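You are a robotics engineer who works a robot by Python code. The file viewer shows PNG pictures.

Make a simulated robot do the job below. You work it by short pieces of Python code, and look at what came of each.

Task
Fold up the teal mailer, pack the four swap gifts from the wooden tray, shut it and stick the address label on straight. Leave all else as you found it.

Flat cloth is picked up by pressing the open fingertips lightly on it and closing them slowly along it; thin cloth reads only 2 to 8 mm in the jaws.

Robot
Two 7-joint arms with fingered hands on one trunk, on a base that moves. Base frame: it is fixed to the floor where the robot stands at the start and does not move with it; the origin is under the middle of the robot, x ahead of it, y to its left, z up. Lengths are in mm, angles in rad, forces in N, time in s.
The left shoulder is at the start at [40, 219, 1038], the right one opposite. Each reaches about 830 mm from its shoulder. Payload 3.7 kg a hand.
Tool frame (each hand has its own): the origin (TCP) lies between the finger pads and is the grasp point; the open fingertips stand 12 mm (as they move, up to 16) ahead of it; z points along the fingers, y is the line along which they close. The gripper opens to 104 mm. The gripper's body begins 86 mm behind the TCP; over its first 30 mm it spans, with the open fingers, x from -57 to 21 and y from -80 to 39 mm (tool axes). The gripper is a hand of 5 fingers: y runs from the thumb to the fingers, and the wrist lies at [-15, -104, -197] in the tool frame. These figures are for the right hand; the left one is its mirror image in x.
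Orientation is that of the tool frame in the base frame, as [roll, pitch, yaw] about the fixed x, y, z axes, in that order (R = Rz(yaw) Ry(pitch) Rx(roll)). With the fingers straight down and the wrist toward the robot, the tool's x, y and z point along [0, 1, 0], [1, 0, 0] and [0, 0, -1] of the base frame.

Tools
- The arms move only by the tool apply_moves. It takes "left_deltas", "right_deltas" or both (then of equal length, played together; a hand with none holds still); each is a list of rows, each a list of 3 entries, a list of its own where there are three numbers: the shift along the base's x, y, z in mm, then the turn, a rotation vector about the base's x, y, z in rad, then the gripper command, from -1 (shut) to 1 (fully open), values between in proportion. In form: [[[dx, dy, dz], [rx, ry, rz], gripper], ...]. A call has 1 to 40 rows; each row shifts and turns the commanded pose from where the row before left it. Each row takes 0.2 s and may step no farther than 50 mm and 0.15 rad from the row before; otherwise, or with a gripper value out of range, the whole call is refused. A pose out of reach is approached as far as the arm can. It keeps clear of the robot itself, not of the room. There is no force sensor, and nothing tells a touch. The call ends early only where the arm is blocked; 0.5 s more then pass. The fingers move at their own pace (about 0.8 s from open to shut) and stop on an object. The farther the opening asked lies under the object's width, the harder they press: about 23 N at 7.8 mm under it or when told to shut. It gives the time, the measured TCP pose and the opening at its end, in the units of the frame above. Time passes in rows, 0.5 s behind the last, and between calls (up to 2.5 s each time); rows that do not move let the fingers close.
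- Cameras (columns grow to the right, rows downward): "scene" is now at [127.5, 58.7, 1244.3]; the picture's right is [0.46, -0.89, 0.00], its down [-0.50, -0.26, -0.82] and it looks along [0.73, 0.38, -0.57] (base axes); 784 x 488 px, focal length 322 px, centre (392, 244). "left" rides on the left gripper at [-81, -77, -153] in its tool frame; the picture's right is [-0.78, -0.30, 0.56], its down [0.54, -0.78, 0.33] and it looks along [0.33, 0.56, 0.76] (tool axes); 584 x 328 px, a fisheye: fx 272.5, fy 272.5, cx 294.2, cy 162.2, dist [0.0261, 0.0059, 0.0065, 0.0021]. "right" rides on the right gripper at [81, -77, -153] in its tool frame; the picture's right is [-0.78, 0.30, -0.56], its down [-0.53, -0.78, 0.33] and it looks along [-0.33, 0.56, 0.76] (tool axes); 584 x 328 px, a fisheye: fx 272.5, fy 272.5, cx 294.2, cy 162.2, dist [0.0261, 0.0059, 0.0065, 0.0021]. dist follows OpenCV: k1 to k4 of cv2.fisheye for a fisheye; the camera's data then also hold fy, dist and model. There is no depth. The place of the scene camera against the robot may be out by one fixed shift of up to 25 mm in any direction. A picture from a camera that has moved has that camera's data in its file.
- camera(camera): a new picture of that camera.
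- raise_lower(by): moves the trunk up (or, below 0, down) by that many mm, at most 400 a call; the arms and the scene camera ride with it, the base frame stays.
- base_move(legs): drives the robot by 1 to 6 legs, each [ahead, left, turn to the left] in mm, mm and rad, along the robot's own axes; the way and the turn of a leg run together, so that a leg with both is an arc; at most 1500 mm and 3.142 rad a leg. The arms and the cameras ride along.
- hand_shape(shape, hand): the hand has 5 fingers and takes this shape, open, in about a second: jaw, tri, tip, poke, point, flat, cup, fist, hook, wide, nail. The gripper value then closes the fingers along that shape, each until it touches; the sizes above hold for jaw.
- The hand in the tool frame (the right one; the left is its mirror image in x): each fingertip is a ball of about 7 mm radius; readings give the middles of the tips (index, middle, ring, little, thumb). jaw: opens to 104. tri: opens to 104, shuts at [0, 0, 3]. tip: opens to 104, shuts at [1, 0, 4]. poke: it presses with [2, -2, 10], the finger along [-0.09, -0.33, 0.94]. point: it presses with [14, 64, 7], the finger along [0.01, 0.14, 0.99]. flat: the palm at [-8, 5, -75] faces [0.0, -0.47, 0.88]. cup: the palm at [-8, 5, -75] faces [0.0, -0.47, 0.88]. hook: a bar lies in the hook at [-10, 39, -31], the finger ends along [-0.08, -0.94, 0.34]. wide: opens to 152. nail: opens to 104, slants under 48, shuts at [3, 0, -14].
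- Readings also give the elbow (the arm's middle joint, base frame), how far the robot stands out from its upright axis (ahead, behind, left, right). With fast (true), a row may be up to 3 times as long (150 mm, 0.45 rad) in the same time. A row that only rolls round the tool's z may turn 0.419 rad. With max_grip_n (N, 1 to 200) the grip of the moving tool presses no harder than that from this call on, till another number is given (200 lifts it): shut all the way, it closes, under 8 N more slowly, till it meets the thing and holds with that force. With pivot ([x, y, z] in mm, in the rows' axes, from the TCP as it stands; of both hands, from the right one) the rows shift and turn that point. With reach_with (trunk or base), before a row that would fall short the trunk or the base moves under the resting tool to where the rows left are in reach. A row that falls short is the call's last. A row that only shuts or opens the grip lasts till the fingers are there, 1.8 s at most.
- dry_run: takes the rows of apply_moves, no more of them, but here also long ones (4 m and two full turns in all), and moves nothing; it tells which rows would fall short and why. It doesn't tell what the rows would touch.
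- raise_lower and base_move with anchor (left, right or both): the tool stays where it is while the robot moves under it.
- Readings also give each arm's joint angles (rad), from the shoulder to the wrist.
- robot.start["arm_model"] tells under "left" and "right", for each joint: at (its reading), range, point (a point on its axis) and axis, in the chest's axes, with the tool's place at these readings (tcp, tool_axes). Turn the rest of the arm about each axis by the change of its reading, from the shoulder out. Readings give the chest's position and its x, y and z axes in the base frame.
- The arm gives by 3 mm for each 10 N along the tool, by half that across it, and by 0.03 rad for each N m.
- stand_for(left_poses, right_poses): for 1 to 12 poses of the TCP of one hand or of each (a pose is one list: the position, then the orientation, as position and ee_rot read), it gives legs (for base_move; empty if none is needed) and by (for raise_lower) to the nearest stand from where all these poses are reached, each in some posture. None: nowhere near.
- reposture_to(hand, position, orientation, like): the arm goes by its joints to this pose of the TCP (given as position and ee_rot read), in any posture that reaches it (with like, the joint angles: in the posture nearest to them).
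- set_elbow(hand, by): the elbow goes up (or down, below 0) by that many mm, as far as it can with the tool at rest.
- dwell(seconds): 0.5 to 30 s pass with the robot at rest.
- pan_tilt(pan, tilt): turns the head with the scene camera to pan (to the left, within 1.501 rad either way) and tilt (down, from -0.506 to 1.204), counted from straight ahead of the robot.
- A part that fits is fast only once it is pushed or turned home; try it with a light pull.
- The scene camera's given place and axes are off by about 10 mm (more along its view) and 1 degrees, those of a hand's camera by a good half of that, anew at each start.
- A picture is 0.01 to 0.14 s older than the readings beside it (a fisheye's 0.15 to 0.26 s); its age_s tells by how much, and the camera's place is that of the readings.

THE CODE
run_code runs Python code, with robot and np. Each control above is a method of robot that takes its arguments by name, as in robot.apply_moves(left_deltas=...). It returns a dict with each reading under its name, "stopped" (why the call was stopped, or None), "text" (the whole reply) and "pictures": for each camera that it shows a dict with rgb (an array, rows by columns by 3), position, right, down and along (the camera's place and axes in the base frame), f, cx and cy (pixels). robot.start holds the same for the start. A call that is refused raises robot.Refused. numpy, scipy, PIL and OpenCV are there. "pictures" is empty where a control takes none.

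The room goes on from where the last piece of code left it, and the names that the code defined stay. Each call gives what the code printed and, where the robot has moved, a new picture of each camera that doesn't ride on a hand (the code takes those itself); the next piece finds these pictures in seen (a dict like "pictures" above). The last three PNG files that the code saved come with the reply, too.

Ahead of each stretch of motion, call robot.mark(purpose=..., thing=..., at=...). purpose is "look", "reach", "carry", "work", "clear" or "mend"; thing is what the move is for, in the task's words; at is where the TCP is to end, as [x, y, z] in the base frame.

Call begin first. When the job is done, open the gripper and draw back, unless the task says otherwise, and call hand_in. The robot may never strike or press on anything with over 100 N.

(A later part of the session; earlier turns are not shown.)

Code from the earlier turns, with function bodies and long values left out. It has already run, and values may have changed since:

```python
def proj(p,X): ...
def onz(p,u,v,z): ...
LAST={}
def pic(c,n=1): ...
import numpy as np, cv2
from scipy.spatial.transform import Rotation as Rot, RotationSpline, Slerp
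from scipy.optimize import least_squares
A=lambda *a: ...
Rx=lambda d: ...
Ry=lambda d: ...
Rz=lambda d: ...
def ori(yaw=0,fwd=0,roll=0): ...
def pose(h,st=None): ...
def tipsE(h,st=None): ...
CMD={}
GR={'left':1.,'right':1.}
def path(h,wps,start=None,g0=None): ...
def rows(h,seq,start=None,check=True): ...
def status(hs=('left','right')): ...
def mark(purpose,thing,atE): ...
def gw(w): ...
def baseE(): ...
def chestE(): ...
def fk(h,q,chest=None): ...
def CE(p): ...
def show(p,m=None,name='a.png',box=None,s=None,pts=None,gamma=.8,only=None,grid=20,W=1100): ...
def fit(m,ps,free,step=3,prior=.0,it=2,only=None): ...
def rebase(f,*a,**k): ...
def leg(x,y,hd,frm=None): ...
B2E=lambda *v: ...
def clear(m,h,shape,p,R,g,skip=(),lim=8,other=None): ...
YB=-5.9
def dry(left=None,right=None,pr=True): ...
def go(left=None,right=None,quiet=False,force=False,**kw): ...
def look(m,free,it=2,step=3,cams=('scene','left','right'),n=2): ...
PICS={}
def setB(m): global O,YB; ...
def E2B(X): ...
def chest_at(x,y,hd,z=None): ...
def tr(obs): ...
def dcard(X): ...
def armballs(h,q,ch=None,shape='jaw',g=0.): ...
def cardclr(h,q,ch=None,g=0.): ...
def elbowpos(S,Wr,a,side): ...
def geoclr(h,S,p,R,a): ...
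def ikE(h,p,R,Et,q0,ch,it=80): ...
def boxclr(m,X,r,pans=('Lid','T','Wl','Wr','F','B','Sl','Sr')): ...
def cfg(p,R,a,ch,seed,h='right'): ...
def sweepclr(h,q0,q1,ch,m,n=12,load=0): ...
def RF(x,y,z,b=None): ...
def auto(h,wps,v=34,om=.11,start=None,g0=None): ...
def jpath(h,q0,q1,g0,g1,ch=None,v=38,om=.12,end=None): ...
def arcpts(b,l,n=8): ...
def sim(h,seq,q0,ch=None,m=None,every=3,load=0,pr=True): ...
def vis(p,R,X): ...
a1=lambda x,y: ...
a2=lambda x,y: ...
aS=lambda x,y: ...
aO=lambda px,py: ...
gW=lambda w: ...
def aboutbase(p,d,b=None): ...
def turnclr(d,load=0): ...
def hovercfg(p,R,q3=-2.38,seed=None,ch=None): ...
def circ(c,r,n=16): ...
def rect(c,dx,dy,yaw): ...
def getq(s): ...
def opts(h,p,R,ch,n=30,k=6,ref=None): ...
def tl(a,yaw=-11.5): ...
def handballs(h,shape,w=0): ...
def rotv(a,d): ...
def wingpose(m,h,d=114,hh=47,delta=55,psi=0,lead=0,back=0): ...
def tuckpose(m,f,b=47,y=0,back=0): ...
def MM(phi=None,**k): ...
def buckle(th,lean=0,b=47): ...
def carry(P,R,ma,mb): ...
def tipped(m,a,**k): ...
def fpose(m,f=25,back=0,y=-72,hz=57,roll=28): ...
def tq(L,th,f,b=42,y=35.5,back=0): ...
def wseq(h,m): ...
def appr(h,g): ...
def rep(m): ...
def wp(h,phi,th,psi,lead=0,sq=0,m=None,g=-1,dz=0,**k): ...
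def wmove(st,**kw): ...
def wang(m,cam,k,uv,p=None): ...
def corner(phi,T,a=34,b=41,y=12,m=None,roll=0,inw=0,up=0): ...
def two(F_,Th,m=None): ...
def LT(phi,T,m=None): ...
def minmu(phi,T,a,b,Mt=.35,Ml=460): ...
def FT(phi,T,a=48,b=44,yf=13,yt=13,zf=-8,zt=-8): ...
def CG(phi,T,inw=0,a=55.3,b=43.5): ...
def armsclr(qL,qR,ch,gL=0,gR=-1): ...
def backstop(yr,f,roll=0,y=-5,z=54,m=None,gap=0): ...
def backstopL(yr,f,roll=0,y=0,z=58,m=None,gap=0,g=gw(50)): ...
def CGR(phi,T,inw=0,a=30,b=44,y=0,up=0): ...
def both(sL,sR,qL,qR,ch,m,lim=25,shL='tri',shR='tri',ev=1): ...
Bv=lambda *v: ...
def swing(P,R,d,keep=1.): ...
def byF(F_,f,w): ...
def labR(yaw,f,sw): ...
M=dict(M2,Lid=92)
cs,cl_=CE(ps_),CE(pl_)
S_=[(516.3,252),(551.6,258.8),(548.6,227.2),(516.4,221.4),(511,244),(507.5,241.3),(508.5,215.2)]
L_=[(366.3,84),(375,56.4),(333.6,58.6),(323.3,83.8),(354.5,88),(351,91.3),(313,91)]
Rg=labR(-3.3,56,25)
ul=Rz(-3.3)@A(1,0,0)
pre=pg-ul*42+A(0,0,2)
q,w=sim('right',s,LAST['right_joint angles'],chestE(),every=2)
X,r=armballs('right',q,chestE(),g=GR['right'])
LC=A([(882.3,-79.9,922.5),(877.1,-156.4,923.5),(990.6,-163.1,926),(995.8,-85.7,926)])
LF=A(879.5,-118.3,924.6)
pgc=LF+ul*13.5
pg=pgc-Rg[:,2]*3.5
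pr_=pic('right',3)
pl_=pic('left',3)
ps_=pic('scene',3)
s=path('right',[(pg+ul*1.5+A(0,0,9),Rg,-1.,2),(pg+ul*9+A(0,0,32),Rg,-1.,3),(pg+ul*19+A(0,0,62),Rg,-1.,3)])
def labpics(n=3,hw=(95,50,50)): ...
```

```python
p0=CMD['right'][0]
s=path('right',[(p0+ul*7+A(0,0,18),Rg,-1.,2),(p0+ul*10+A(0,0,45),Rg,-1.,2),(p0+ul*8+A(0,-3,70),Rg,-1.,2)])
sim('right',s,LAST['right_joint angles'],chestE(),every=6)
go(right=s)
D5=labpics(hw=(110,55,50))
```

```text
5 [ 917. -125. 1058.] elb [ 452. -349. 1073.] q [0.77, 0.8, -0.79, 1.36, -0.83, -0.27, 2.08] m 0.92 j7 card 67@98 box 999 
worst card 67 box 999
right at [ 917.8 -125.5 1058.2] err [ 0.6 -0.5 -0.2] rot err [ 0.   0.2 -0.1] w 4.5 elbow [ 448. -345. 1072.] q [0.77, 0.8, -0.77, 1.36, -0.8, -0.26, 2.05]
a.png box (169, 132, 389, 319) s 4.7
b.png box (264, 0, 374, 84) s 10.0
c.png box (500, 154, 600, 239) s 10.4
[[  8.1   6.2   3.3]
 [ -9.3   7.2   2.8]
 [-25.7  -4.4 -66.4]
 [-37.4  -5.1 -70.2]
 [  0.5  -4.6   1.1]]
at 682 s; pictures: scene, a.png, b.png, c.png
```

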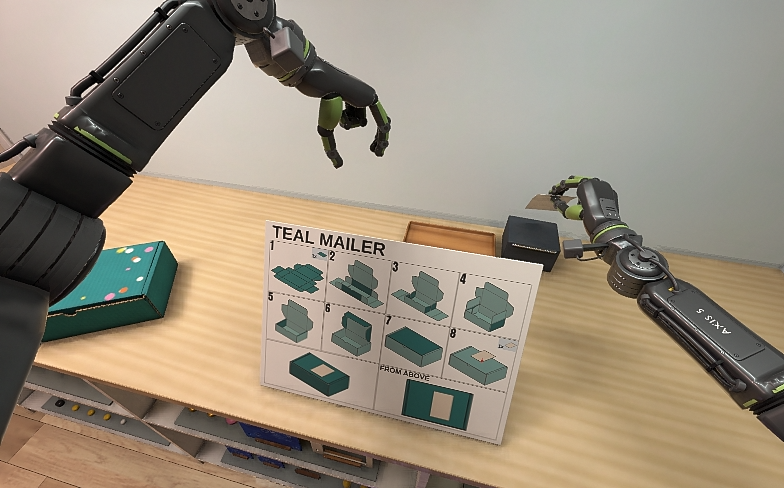

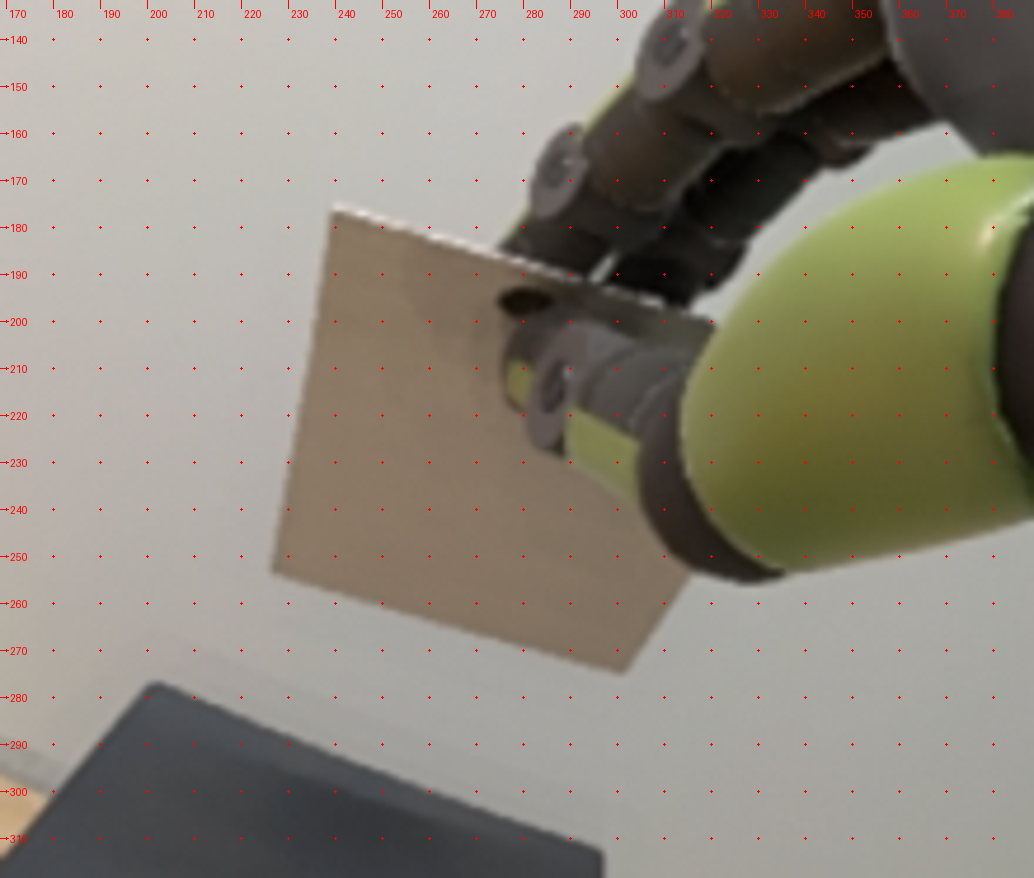

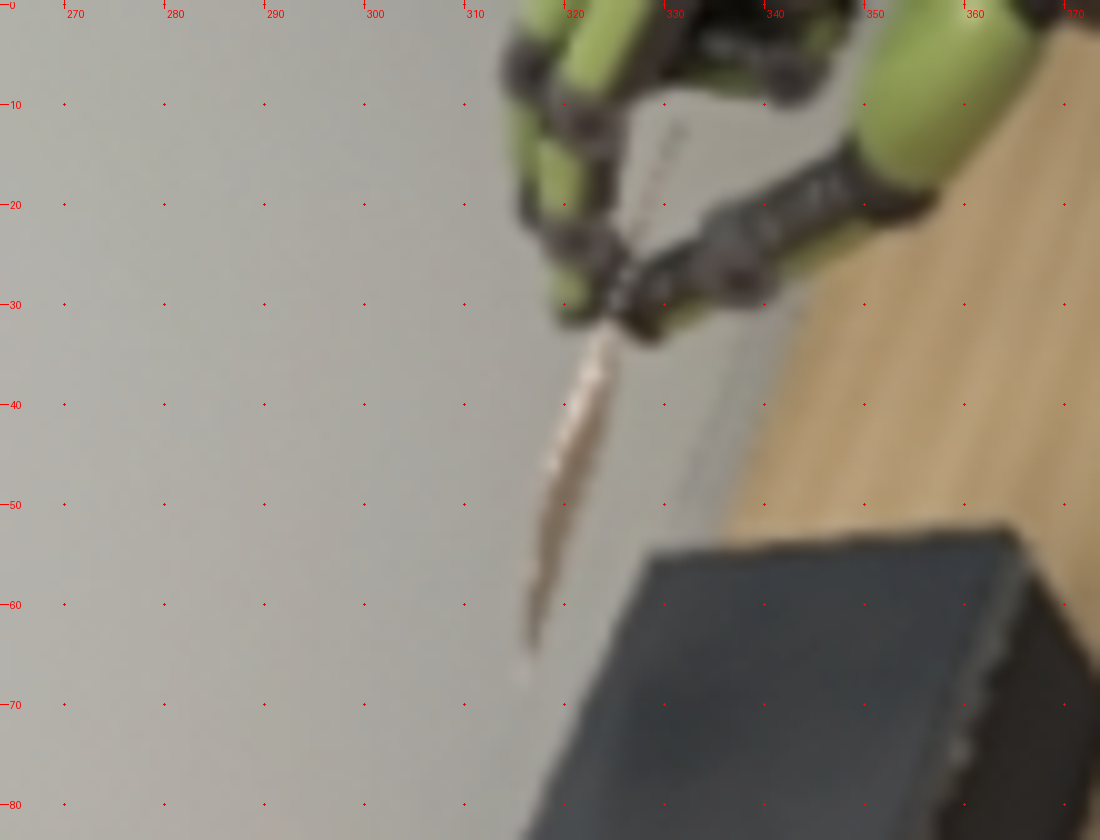

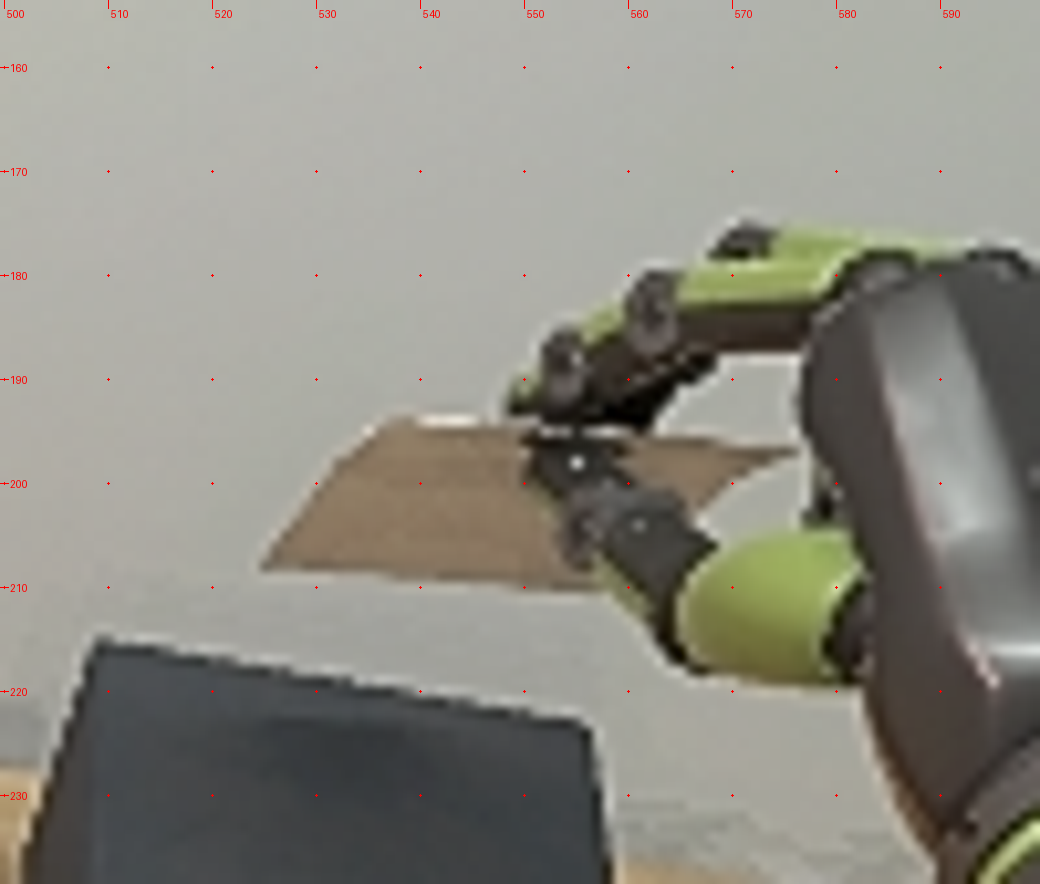

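```python
def labpts(x,uv):
    "x: front-edge centre (3), yaw, slope, roll, droop; uv: (s along, t left)"
    R=Rz(x[3])@Ry(x[4])@Rx(x[5]); uv=np.atleast_2d(A(uv)); ss=np.linspace(0,115,47)
    a=np.radians(x[6])*(1-np.clip(1-(ss-20)/95,0,1)**3); X=np.r_[0,np.cumsum(np.cos(a[1:]))*2.5]; Z=-np.r_[0,np.cumsum(np.sin(a[1:]))*2.5]
    return x[:3]+np.c_[np.interp(uv[:,0],ss,X),uv[:,1],np.interp(uv[:,0],ss,Z)]@R.T
EDGE={'F':[(0,t) for t in np.linspace(-38,38,20)],'B':[(115,t) for t in np.linspace(-38,38,20)],'L':[(s_,38) for s_ in np.linspace(0,115,30)],'R':[(s_,-38) for s_ in np.linspace(0,115,30)]}
COR={'FL':(0,38),'FR':(0,-38),'BL':(115,38),'BR':(115,-38)}
def segd(P,q):
    a=P[:-1]; d=P[1:]-a; u=np.clip(((q-a)*d).sum(1)/(d*d).sum(1),0,1); e=q-a-u[:,None]*d; i=np.linalg.norm(e,axis=1).argmin(); return (d[i,0]*e[i,1]-d[i,1]*e[i,0])/np.linalg.norm(d[i])
def labfit(obs,x0,pinch=None):
    def f(x):
        o=[]
        for c,k,u,v,w in obs:
            if k in COR: o+=list(w*(proj(c,labpts(x,[COR[k]]))[0]-(u,v)))
            else: o.append(w*segd(proj(c,labpts(x,EDGE[k])),A(u,v)))
        if pinch is not None: o.append(.7*((pinch-x[:3])@(Rz(x[3])@Ry(x[4])@Rx(x[5]))[:,2]))
        o.append(.02*(x[6]-5)); return np.array(o)
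    r=least_squares(f,x0); print(r.x.round(1),'res',r.fun.round(1)); return r.x
cR,cS,cL=CE(D5['right']),CE(D5['scene']),CE(D5['left']); p5,R5=pose('right')
obsR=[(cR,'FL',239.3,175.8,1),(cR,'BL',226.5,253.6,1),(cR,'BR',301.5,275,1),(cR,'F',321,200,1),(cR,'R',316,254,1),(cR,'L',233.5,215,1)]
obsS=[(cS,'FL',536.6,193.6,.6),(cS,'FR',577,197,.6),(cS,'BL',524.5,208.3,.6),(cS,'B',556,210.3,.6),(cL,'BL',316.3,68,.3),(cL,'FR',331.7,11.5,.3)]
x0=A(*(p5+A(-8,0,8)),-3,48,0,5); pin=p5+R5@A(0,1,2)
for ob in(obsR,obsR+obsS):
    xL=labfit(ob,x0,pin); C4=labpts(xL,list(COR.values())); print('corners-TCP',(C4-p5).round(1).tolist())
    Rl_=Rz(xL[3])@Ry(xL[4])@Rx(xL[5]); print('pinch in label',((pin-xL[:3])@Rl_).round(1))
```

```text
[ 909.8 -124.4 1067.6   -1.9   41.    -4.9   11.5] res [ 0.1 -0.2 -0.3  0.1  0.3 -0.2  0.3  0.3 -0.3 -0.4  0.1]
corners-TCP [[-8.9, 39.0, 6.9], [-7.1, -36.8, 11.8], [67.5, 35.3, -78.5], [69.3, -40.6, -73.6]]
pinch in label [13.9  0.  -0.6]
[ 909.9 -124.1 1067.4   -2.    40.5   -4.8   12.5] res [-0.3 -0.2 -0.4  0.4  0.2  0.2  0.5  0.2 -0.4  1.2 -0.3  1.  -0.8  0.7 -1.3 -1.2 -0.1  0.   0.3 -0.4 -0.5  0.1]
corners-TCP [[-8.7, 39.3, 6.8], [-7.2, -36.6, 11.6], [67.5, 35.3, -78.8], [68.9, -40.6, -73.9]]
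pinch in label [13.7 -0.2 -0.7]
at 682 s; pictures: none, as the robot has not moved
```

```python
TL=(R5.T@(xL[:3]-p5),R5.T@Rl_); DROOP=xL[6]
pT=A(835,-170,1198)
s=auto('right',[(A(885,-150,1140),Rg,-1.),(pT,Rg,-1.)],v=30)
qR,w=sim('right',s,LAST['right_joint angles'],chestE(),every=3)
b0=baseE(); bM=(60,700,b0[2]); cz=chestE()[0][2]; qL=A(LAST['left_joint angles'])
cl=[]
for t in np.linspace(0,1,17):
    c_=chest_at(*(b0+(A(bM)-b0)*t),cz); p_=fk('right',qR,c_)[0]
    LP=labpts(xL,sum(EDGE.values(),[]))-p5+p_
    cl.append((round(cardclr('left',qL,c_)),round(cardclr('right',qR,c_,g=-1)),round(dcard(LP).min())))
print(cl); assert min(min(c) for c in cl)>40
mark('carry','address label',B2E(-42,-21,150))
go(right=s)
rebase(robot.base_move,legs=[leg(*bM)]); status()
M2=look(M,['x','y','yaw'],cams=('scene','left'),n=3); PICS['right']=pic('right',3)
show(PICS['scene'],M2,'a.png',only=['F','Lid','Sl','Sr','B']); show(PICS['left'],M2,'b.png',only=['F','Lid','Sl','Sr','B']); show(PICS['right'],None,'c.png',box=(169,132,389,319),grid=10)
```

```text
2 [ 896. -144. 1120.] elb [ 445. -391. 1124.] q [0.93, 1.0, -0.95, 1.55, -0.49, -0.36, 1.94] m 0.97 j4 card 72@98 box 999 
5 [ 855. -163. 1179.] elb [ 417. -429. 1171.] q [1.07, 1.19, -1.05, 1.77, -0.24, -0.44, 1.84] m 0.75 j4 card 109@98 box 999 
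6 [ 835. -170. 1198.] elb [ 403. -441. 1185.] q [1.11, 1.27, -1.07, 1.85, -0.16, -0.47, 1.81] m 0.66 j4 card 128@98 box 999 
worst card 65 box 999
[(94, 123, 207), (91, 104, 193), (89, 97, 186), (90, 75, 182), (107, 61, 177), (118, 60, 173), (139, 63, 168), (168, 66, 163), (201, 69, 159), (237, 72, 155), (275, 74, 150), (314, 74, 146), (353, 75, 142), (393, 76, 141), (433, 77, 140), (474, 82, 147), (515, 101, 165)]
right at [ 836.  -168.7 1197.9] err [ 1.   1.3 -0.1] rot err [ 0.   0.2 -0.1] w 1.9 elbow [ 401. -440. 1184.] q [1.09, 1.26, -1.05, 1.85, -0.15, -0.47, 1.79]
None [ 69.1 694.6  12.4] 1229.0
left at [ 648.7  898.1 1201. ] err [0. 0. 0.] rot err [0. 0. 0.] w 50.8 elbow [ 327. 1082. 1261.] q [1.64, 0.39, -1.07, 1.04, 1.63, -1.38, -0.39]
right at [ 751.2  490.4 1198.9] err [0. 0. 0.] rot err [0. 0. 0.] w 0.8 elbow [ 319.  218. 1188.] q [1.09, 1.26, -1.05, 1.85, -0.15, -0.47, 1.79]
{'x': 594.3, 'y': 794.4, 'yaw': 29.1}
a.png box (316, 240, 508, 398) s 5.6
b.png box (360, 90, 550, 311) s 4.0
c.png box (169, 132, 389, 319) s 4.7
at 688 s; pictures: scene, a.png, b.png, c.png
```

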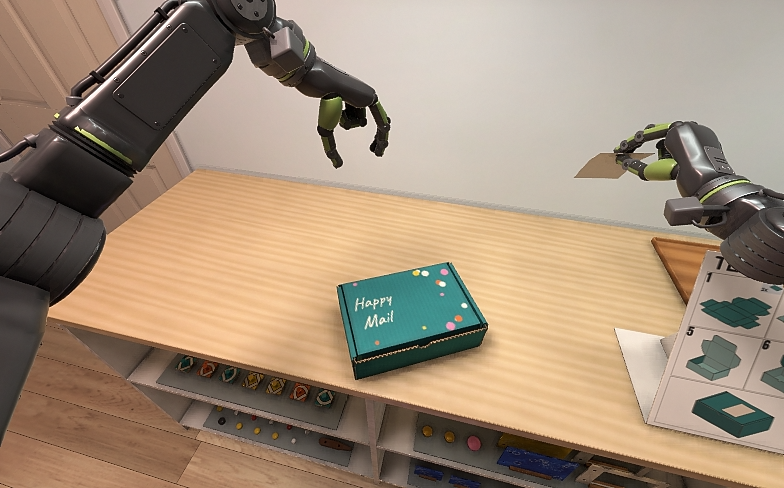

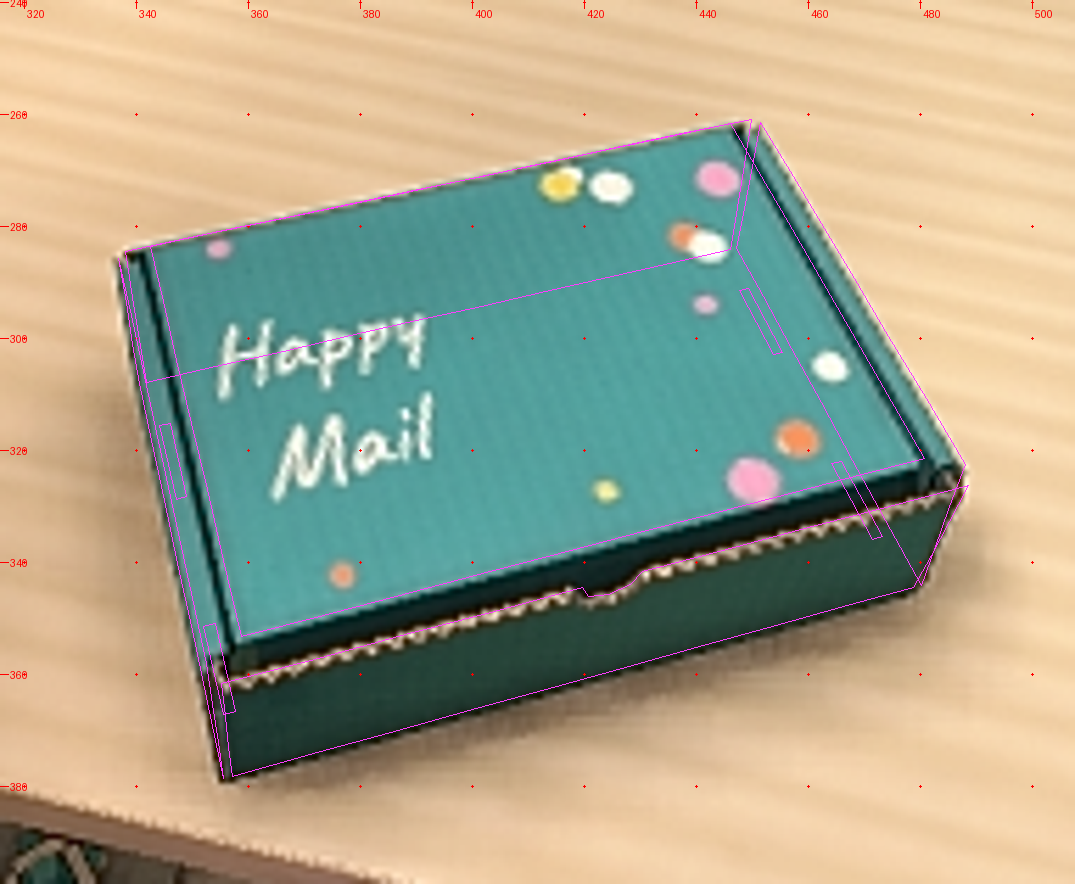

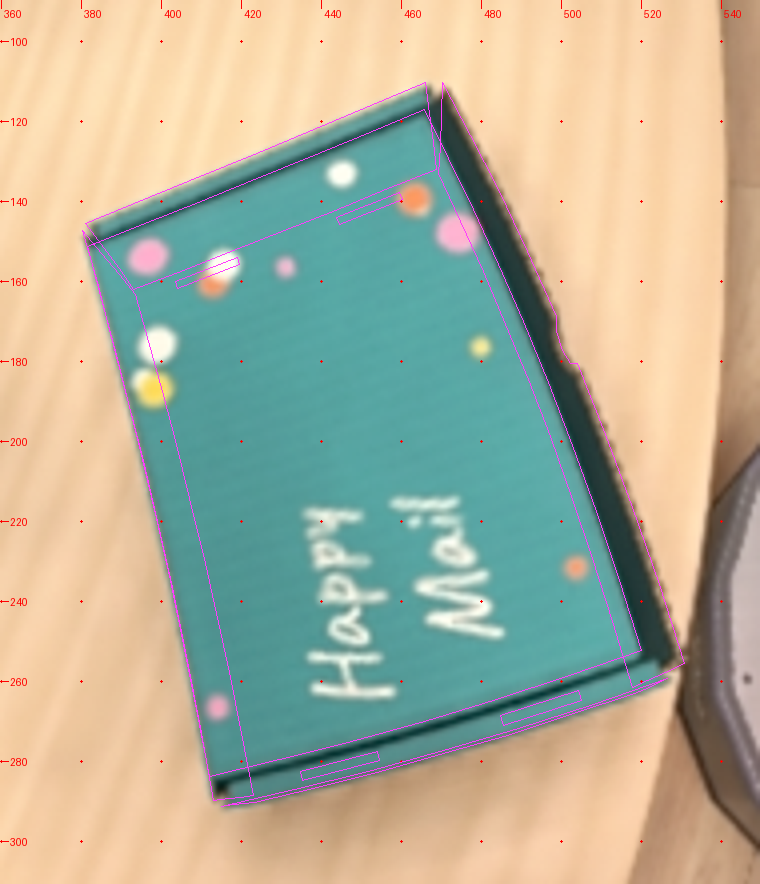

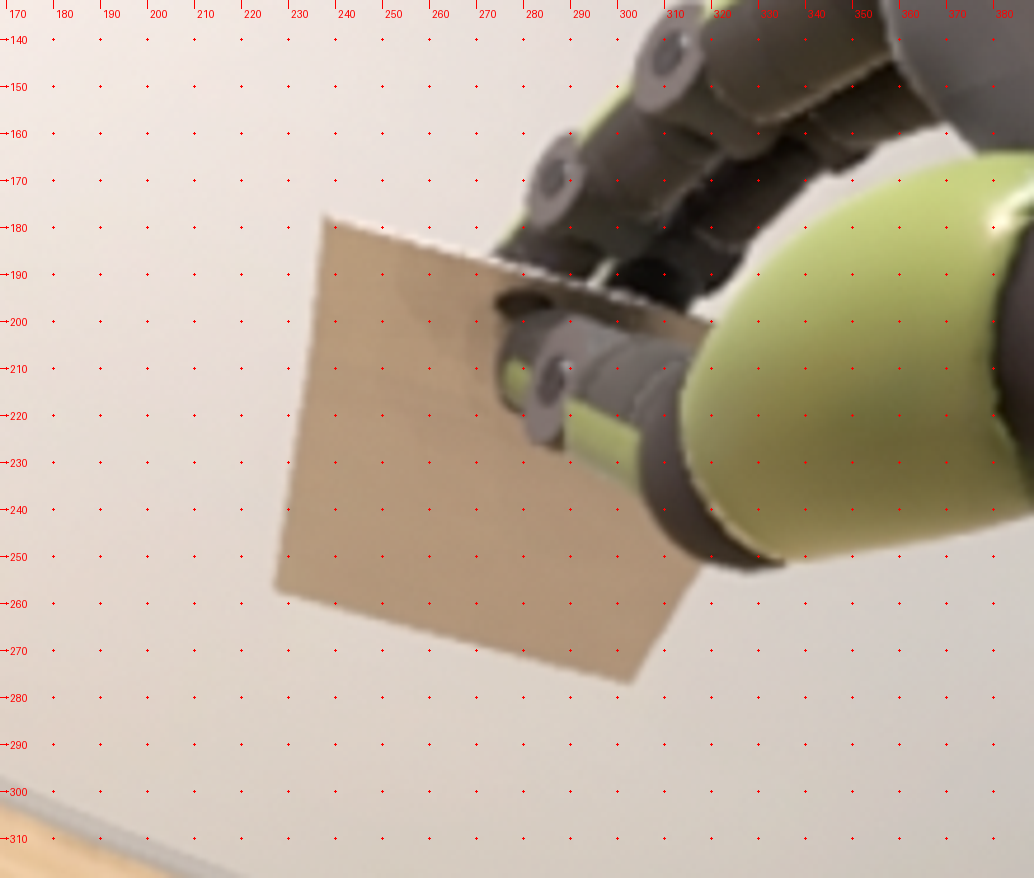

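```python
M=dict(M2); setB(M)
cR=CE(PICS['right']); p6,R6=pose('right')
obsR=[(cR,'FL',237.6,177.5,1),(cR,'BL',227,257.3,1),(cR,'BR',303,277.3,1),(cR,'F',321,200.5,1),(cR,'R',317.5,253,1),(cR,'L',233.5,215,1)]
xL=labfit(obsR,A(*(p6+A(-8,0,8)),-3,42,-4,10),p6+R6@A(0,1,2)); Rl_=Rz(xL[3])@Ry(xL[4])@Rx(xL[5])
TL=(R6.T@(xL[:3]-p6),R6.T@Rl_); DROOP=xL[6]; print('pinch in label',((p6+R6@A(0,1,2)-xL[:3])@Rl_).round(1))
ZL=77.5
def handfor(front,slope):
    "TCP pose that puts the label's front-edge centre at box point front with that slope, square to the box"
    Rl=Rz(YB)@Ry(slope); R=Rl@TL[1].T; return B2E(*front)-R@TL[0],R,-1.
def hoverfor(slope,gap,xb=59.5,yb=-21):
    tip=labpts(A(0,0,0,0,slope,0,DROOP),[(115,0)])[0]; return handfor((xb-tip[0],yb,ZL+gap-tip[2]),slope)
wH=hoverfor(33,14); print(E2B(wH[0]),'wrist',wH[0]+wH[1]@A(-15,-104,-197))
def leftF(P,f=-10,yr=-87,w=50):
    R=ori(YB+yr,f); return B2E(*P)-R@A(0,w/2+7.3,4),R,gw(w)
wLh=leftF((48,-5,ZL+7+62),f=-6)
pr,Rr=CMD['right']
sR=auto('right',[(A(700,610,1160),Slerp([0,1],Rot.from_matrix([Rr,wH[1]]))(.4).as_matrix(),-1.),(wH[0]+A(5,-12,55),wH[1],-1.),(wH[0],wH[1],-1.,3)],v=32,om=.09)
sL=auto('left',[(wLh[0],wLh[1],GR['left'],len(sR))])
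qL,qR=both(sL,sR,A(LAST['left_joint angles']),A(LAST['right_joint angles']),chestE(),M,lim=30,ev=2); print(qL.round(2).tolist(),qR.round(2).tolist()); dry(sL,sR)
```

```text
[ 745.   492.8 1205.7   -3.2   39.1   -6.4   16.4] res [ 0.  -0.1 -0.1  0.1  0.1 -0.2  0.2  0.2 -0.1 -0.2  0.2]
pinch in label [10.9 -1.2 -0.3]
[-16.7 -22.9 163.7] wrist [450.5 593.8 996. ]
0 [ 94.  62. 336.] [  -6. -316.  341.] arms 317 card 99 mg 0.64 0.62  [] []
2 [ 88.  57. 310.] [   0. -264.  326.] arms 272 card 117 mg 0.66 0.56  [] []
4 [ 81.  52. 284.] [   3. -213.  308.] arms 214 card 135 mg 0.67 0.52  [] []
6 [ 74.  47. 258.] [  -1. -154.  287.] arms 153 card 146 mg 0.69 0.47  [] []
8 [ 67.  42. 232.] [-10. -93. 262.] arms 96 card 152 mg 0.71 0.43  [] []
10 [ 60.  37. 206.] [-17. -47. 234.] arms 63 card 150 mg 0.73 0.46  [] []
12 [ 53.  32. 180.] [-18. -30. 202.] arms 48 card 145 mg 0.75 0.53  [] []
14 [ 46.  27. 154.] [-17. -23. 164.] arms 37 card 144 mg 0.74 0.62  [] []
[1.36, 0.34, -1.24, 1.2, 1.51, -1.24, -0.44] [0.45, 0.67, -0.94, 1.89, -1.33, -0.4, 2.32]
dry: ['every row is in reach']
at 688 s; pictures: scene
```

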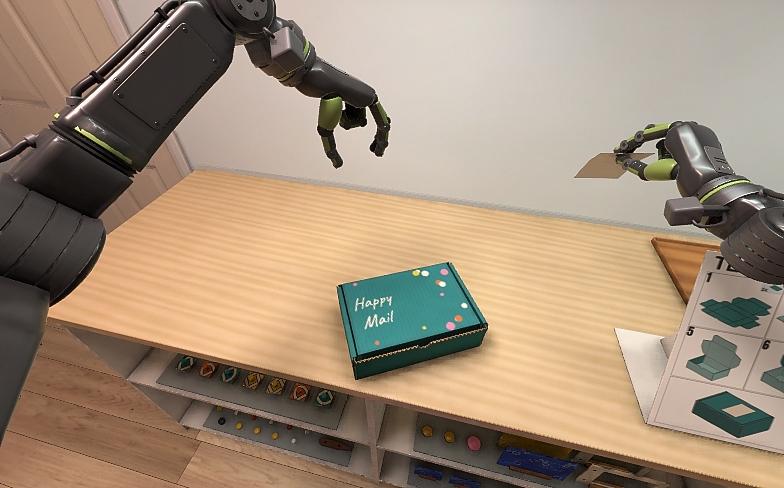

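```python
wLh=leftF((50,12,ZL+7+58),f=-6)
sR=auto('right',[(A(700,610,1160),Slerp([0,1],Rot.from_matrix([Rr,wH[1]]))(.4).as_matrix(),-1.),(wH[0]+A(5,-12,55),wH[1],-1.),(wH[0],wH[1],-1.,3)],v=38,om=.1)
sL=auto('left',[(wLh[0],wLh[1],GR['left'],len(sR))])
mark('carry','address label',wH[0])
go(left=sL,right=sR)
look(M,None,n=3); D7=dict(PICS); p7,R7=pose('right')
def labfromtool(p,R):
    Rl=R@TL[1]; e=Rot.from_matrix(Rl).as_euler('ZYX',degrees=True); return A(*(p+R@TL[0]),*e,DROOP)
x7=labfromtool(p7,R7); C7=labpts(x7,list(COR.values()))
show(D7['right'],None,'a.png',box=(169,132,389,319),grid=10,pts=C7); show(D7['left'],None,'b.png',box=(250,20,500,250),grid=10,pts=C7); show(D7['scene'],None,'c.png',box=(370,240,500,350),grid=10,pts=C7)
```

```text
left at [ 614.5  855.8 1001.6] err [-0.8 -0.3 -0.3] rot err [-0.1 -0.   0.1] w 50.8 elbow [ 326. 1078. 1163.] q [1.34, 0.38, -1.22, 1.23, 1.5, -1.25, -0.45]
right at [ 589.1  765.  1014.4] err [-1.8 -1.3 -1.3] rot err [-0.1 -0.1  0.2] w 0.5 elbow [304. 339. 998.] q [0.42, 0.66, -0.9, 1.88, -1.35, -0.36, 2.33]
a.png box (169, 132, 389, 319) s 4.7
b.png box (250, 20, 500, 250) s 3.8
c.png box (370, 240, 500, 350) s 8.0
at 692 s; pictures: scene, a.png, b.png, c.png
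```

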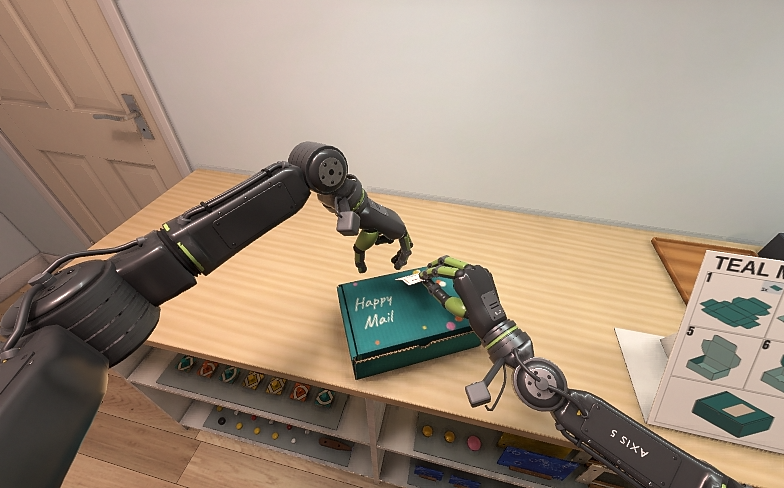

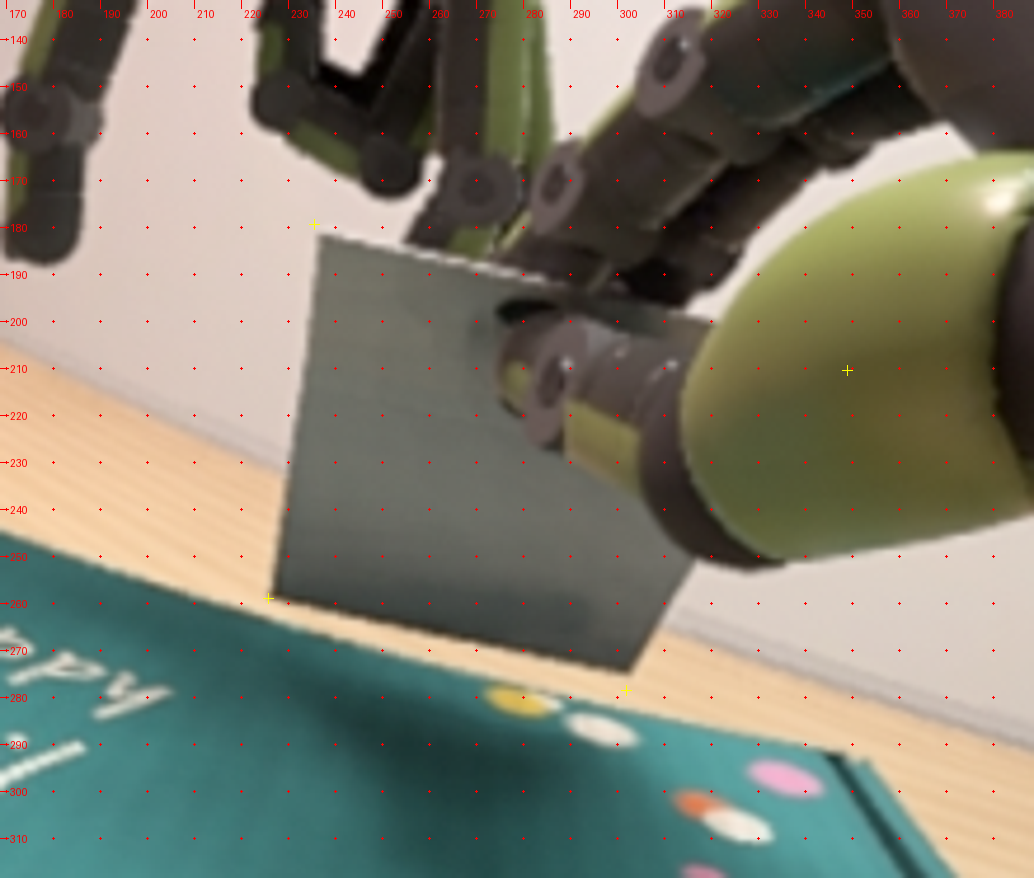

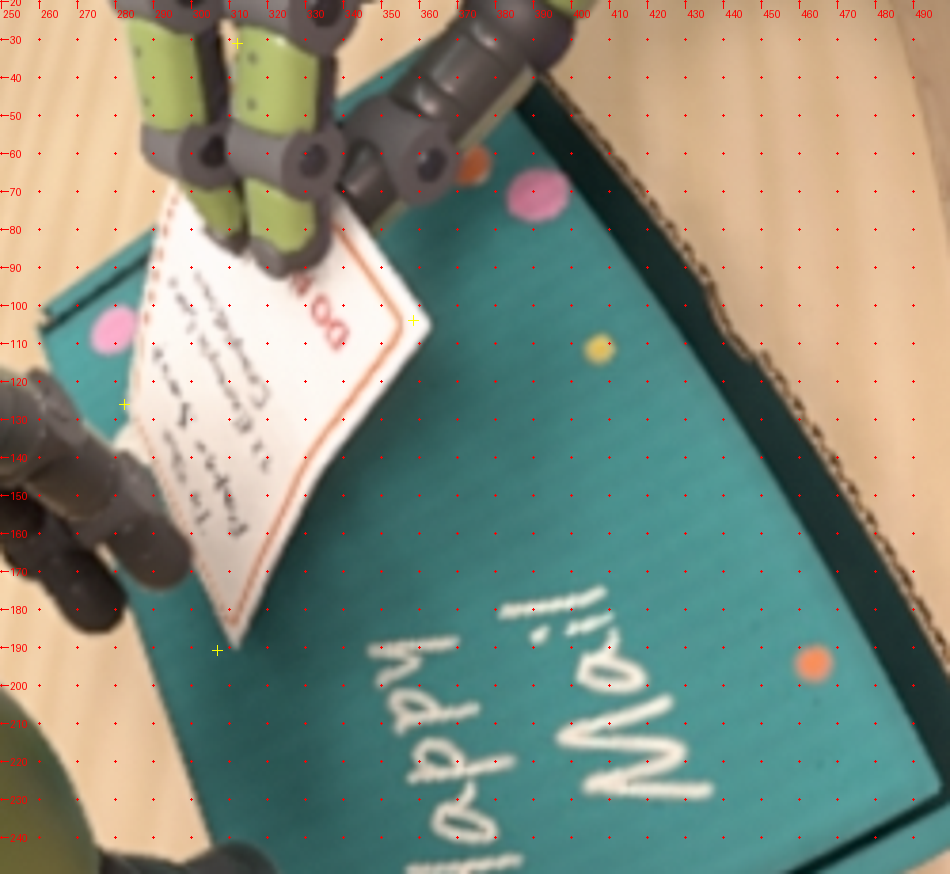

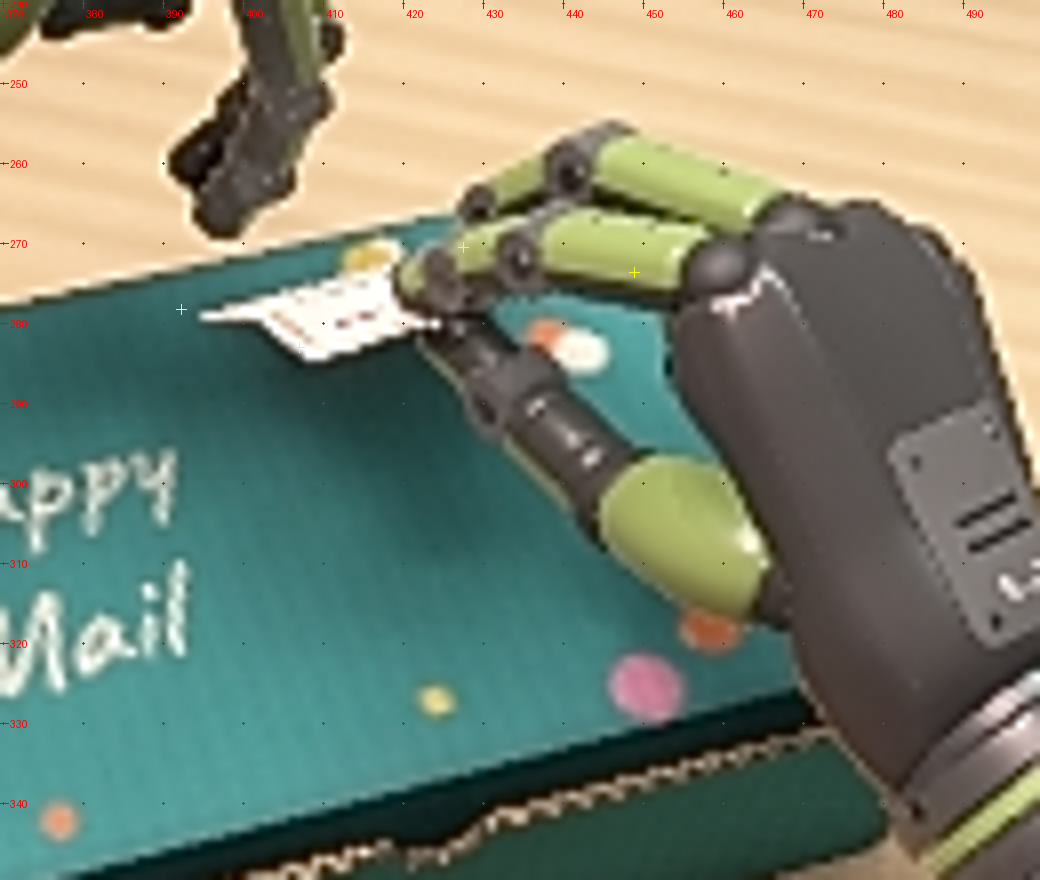

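```python
cR,cS,cL=CE(D7['right']),CE(D7['scene']),CE(D7['left'])
obsR=[(cR,'FL',236.3,181.5,1),(cR,'BL',226.5,258.6,1),(cR,'BR',302.3,275,1),(cR,'F',321,200,1),(cR,'R',316.5,251.5,1),(cR,'L',231.7,220,1)]
obsL=[(cL,'FL',363.2,105.5,1),(cL,'BL',311.6,190.5,1),(cL,'F',339,72,1),(cL,'R',295,67,1),(cL,'R',284,120,1),(cL,'L',333,147,1)]
obsS=[(cS,'FL',408,285,1),(cS,'BL',394.3,279.2,1)]
for ob in(obsR,obsL,obsR+obsL+obsS):
    x_=labfit(ob,x7,p7+R7@A(0,1,2)); Rl_=Rz(x_[3])@Ry(x_[4])@Rx(x_[5])
    print('   corners',np.array([E2B(c) for c in labpts(x_,list(COR.values()))]).round(1).tolist(),'width axis',(Rz(-YB)@Rl_[:,1]).round(3).tolist(),'pinch',((p7+R7@A(0,1,2)-x_[:3])@Rl_).round(1))
Mf=fit(M,[D7['scene']],['x','y','yaw'],step=1.5)
for c,u,v in((cL,497.5,228),(cL,383,47),(cL,261,108),(cL,463.3,194.3),(cL,407.4,111.5),(cL,391.3,71),(cL,279.5,106.5),(cS,377,342.3),(cS,424,327),(cS,450.4,325.5),(cR,336,297.3)): print((u,v),E2B(onz(c,u,v,852+ZL)).round(1))
```

```text
[ 582.8  762.6 1021.5   30.2   34.3   -3.2   13.1] res [ 0.1 -0.4 -0.5  0.4  0.4 -0.6  0.7  0.4 -0.2 -0.6  0.2]
   corners [[-27.5, 15.7, 167.7], [-23.6, -60.1, 171.2], [56.9, 16.5, 90.3], [60.8, -59.4, 93.7]] width axis [-0.051, 0.998, -0.045] pinch [11.2 -0.4 -0.8]
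[ 581.3  764.4 1020.4   29.6   35.    -3.4   14.9] res [-0.5  0.2  0.2  0.1  0.6 -0.1 -0.3  0.1  0.2  0.2]
   corners [[-27.5, 18.0, 166.6], [-24.3, -57.9, 170.2], [54.3, 17.6, 86.5], [57.5, -58.3, 90.2]] width axis [-0.042, 0.998, -0.048] pinch [10.9 -2.6  0.3]
[ 581.7  763.3 1021.4   29.6   37.6   -3.7    9.4] res [-2.  -0.5 -1.5  2.4 -0.1  1.2  0.6  0.8 -1.8 -1.2 -2.1 -2.  -0.4  1.  -0.3 -2.4 -0.3 -0.8 -0.6 -1.7  0.3  0.1  0.1]
   corners [[-27.9, 16.9, 167.5], [-24.3, -58.9, 171.3], [55.4, 16.8, 88.5], [58.9, -59.0, 92.4]] width axis [-0.047, 0.998, -0.051] pinch [11.6 -1.6  0.2]
{'x': 592.3, 'y': 793.9, 'yaw': 29.0}
(497.5, 228) [-73.1 117.   77.5]
(383, 47) [-73.7 -83.3  77.5]
(261, 108) [  81.  -109.6   77.5]
(463.3, 194.3) [-61.   80.7  77.5]
(407.4, 111.5) [-55.8  -6.3  77.5]
(391.3, 71) [-65.2 -52.4  77.5]
(279.5, 106.5) [ 57.8 -94.4  77.5]
(377, 342.3) [-65.9  80.6  77.5]
(424, 327) [-59.6  -8.4  77.5]
(450.4, 325.5) [-69.9 -55.6  77.5]
(336, 297.3) [ 58.8 -99.   77.5]
at 692 s; pictures: none, as the robot has not moved
```

```python
x_=labfit(obsR+obsL,x7,p7+R7@A(0,1,2)); Rl_=Rz(x_[3])@Ry(x_[4])@Rx(x_[5])
TL=(R7.T@(x_[:3]-p7),R7.T@Rl_); DROOP=x_[6]
tip=labpts(A(0,0,0,0,35,0,DROOP),[(115,0)])[0]; print(tip)
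XB=59.; X0,H0=tip[0],-tip[2]
KK=[(X0,H0+7,35),(X0,H0+1,35),(np.sqrt(114.6**2-(H0-7)**2),H0-7,35),(96.5,61,35.5),(101.5,51,36),(104.5,42,37),(106,34,38.5),(107,28,40)]
s=[handfor((XB-X,-21,ZL+h),sl_) for X,h,sl_ in KK]
wL=leftF((44,-19,ZL+7+20),f=-10)
sl=path('left',[(None,None,None,3),(wL[0],wL[1],None,5)])
both(sl,s,A(LAST['left_joint angles']),A(LAST['right_joint angles']),chestE(),M,lim=25)
print([(round(float(np.linalg.norm(r[0]))),round(float(np.linalg.norm(r[1])),2)) for r in rows('right',s,check=False)])
```

```text
[ 581.7  763.4 1021.4   29.6   37.6   -3.6    9.4] res [-2.1 -0.7 -1.7  2.3 -0.3  1.2  0.6  0.7 -1.9 -1.3 -2.  -2.1 -0.2  0.9 -0.3 -2.3 -0.3  0.1  0.1]
[ 86.7   0.  -75.2]
0 [ 48.  44. 150.] [-20. -23. 153.] arms 49 card 151 mg 0.76 0.52  [] []
1 [ 48.  44. 150.] [-20. -23. 147.] arms 50 card 150 mg 0.76 0.48  [] []
2 [ 48.  44. 150.] [-26. -23. 139.] arms 56 card 150 mg 0.76 0.44  [] []
3 [ 48.  42. 148.] [-30. -23. 132.] arms 60 card 150 mg 0.75 0.43  [] []
4 [ 47.  37. 143.] [-35. -23. 122.] arms 63 card 150 mg 0.75 0.40  [] ['F-thumb 18', 'Lid-thumb 18', 'T-thumb 20']
5 [ 46.  31. 135.] [-38. -23. 112.] arms 63 card 150 mg 0.72 0.40  [] ['F-thumb 12', 'Lid-thumb 9', 'T-thumb 11']
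6 [ 44.  22. 125.] [-40. -23. 104.] arms 61 card 150 mg 0.69 0.42  [] ['F-thumb 6', 'Lid-thumb 2', 'T-thumb 4']
7 [ 42.  12. 114.] [-41. -23.  98.] arms 57 card 151 mg 0.65 0.45  ['Lid-middle 20'] ['F-thumb 0', 'Lid-thumb -4', 'T-thumb -2']
[(11, 0.08), (6, 0.0), (10, 0.0), (9, 0.01), (11, 0.01), (10, 0.02), (8, 0.03), (6, 0.03)]
at 692 s; pictures: none, as the robot has not moved
```

```python
KK=[(X0,H0+7,35),(X0,H0+1,35),(np.sqrt(114.6**2-(H0-7)**2),H0-7,35.5),(97,60,36.5),(101.3,51,38),(103.5,43,40),(104.7,37,42)]
s=[handfor((XB-X,-21,ZL+h),sl_) for X,h,sl_ in KK]
wL=leftF((44,-19,ZL+7+22),f=-10)
sl=path('left',[(None,None,None,2),(wL[0],wL[1],None,5)])
print(clear(M,'right','tri',*s[-1],lim=15))
mark('carry','address label',s[-1][0])
go(left=sl,right=s)
look(M,None,n=3); D8=dict(PICS)
TG=np.array([B2E(XB-115,17,ZL),B2E(XB-115,-59,ZL),B2E(XB,17,ZL),B2E(XB,-59,ZL)])
show(D8['right'],None,'a.png',box=(169,132,389,319),grid=10,pts=TG); show(D8['left'],None,'b.png',box=(240,10,500,250),grid=10,pts=TG); show(D8['scene'],None,'c.png',box=(370,240,500,350),grid=10,pts=TG)
```

```text
['F-thumb 11', 'Lid-thumb 6', 'T-thumb 8']
left at [625.3 824.1 969. ] err [-0.2 -1.5  1. ] rot err [-0.1 -0.2  0.1] w 50.8 elbow [ 343. 1034. 1162.] q [1.33, 0.24, -1.26, 1.09, 1.44, -1.24, -0.45]
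right at [570.9 755.7 958. ] err [-0.4  0.6 -0.8] rot err [ 0.   0.  -0.1] w 1.6 elbow [276. 333. 980.] q [0.3, 0.64, -0.91, 1.85, -1.46, -0.43, 2.42]
a.png box (169, 132, 389, 319) s 4.7
b.png box (240, 10, 500, 250) s 3.7
c.png box (370, 240, 500, 350) s 8.0
at 694 s; pictures: scene, a.png, b.png, c.png
```

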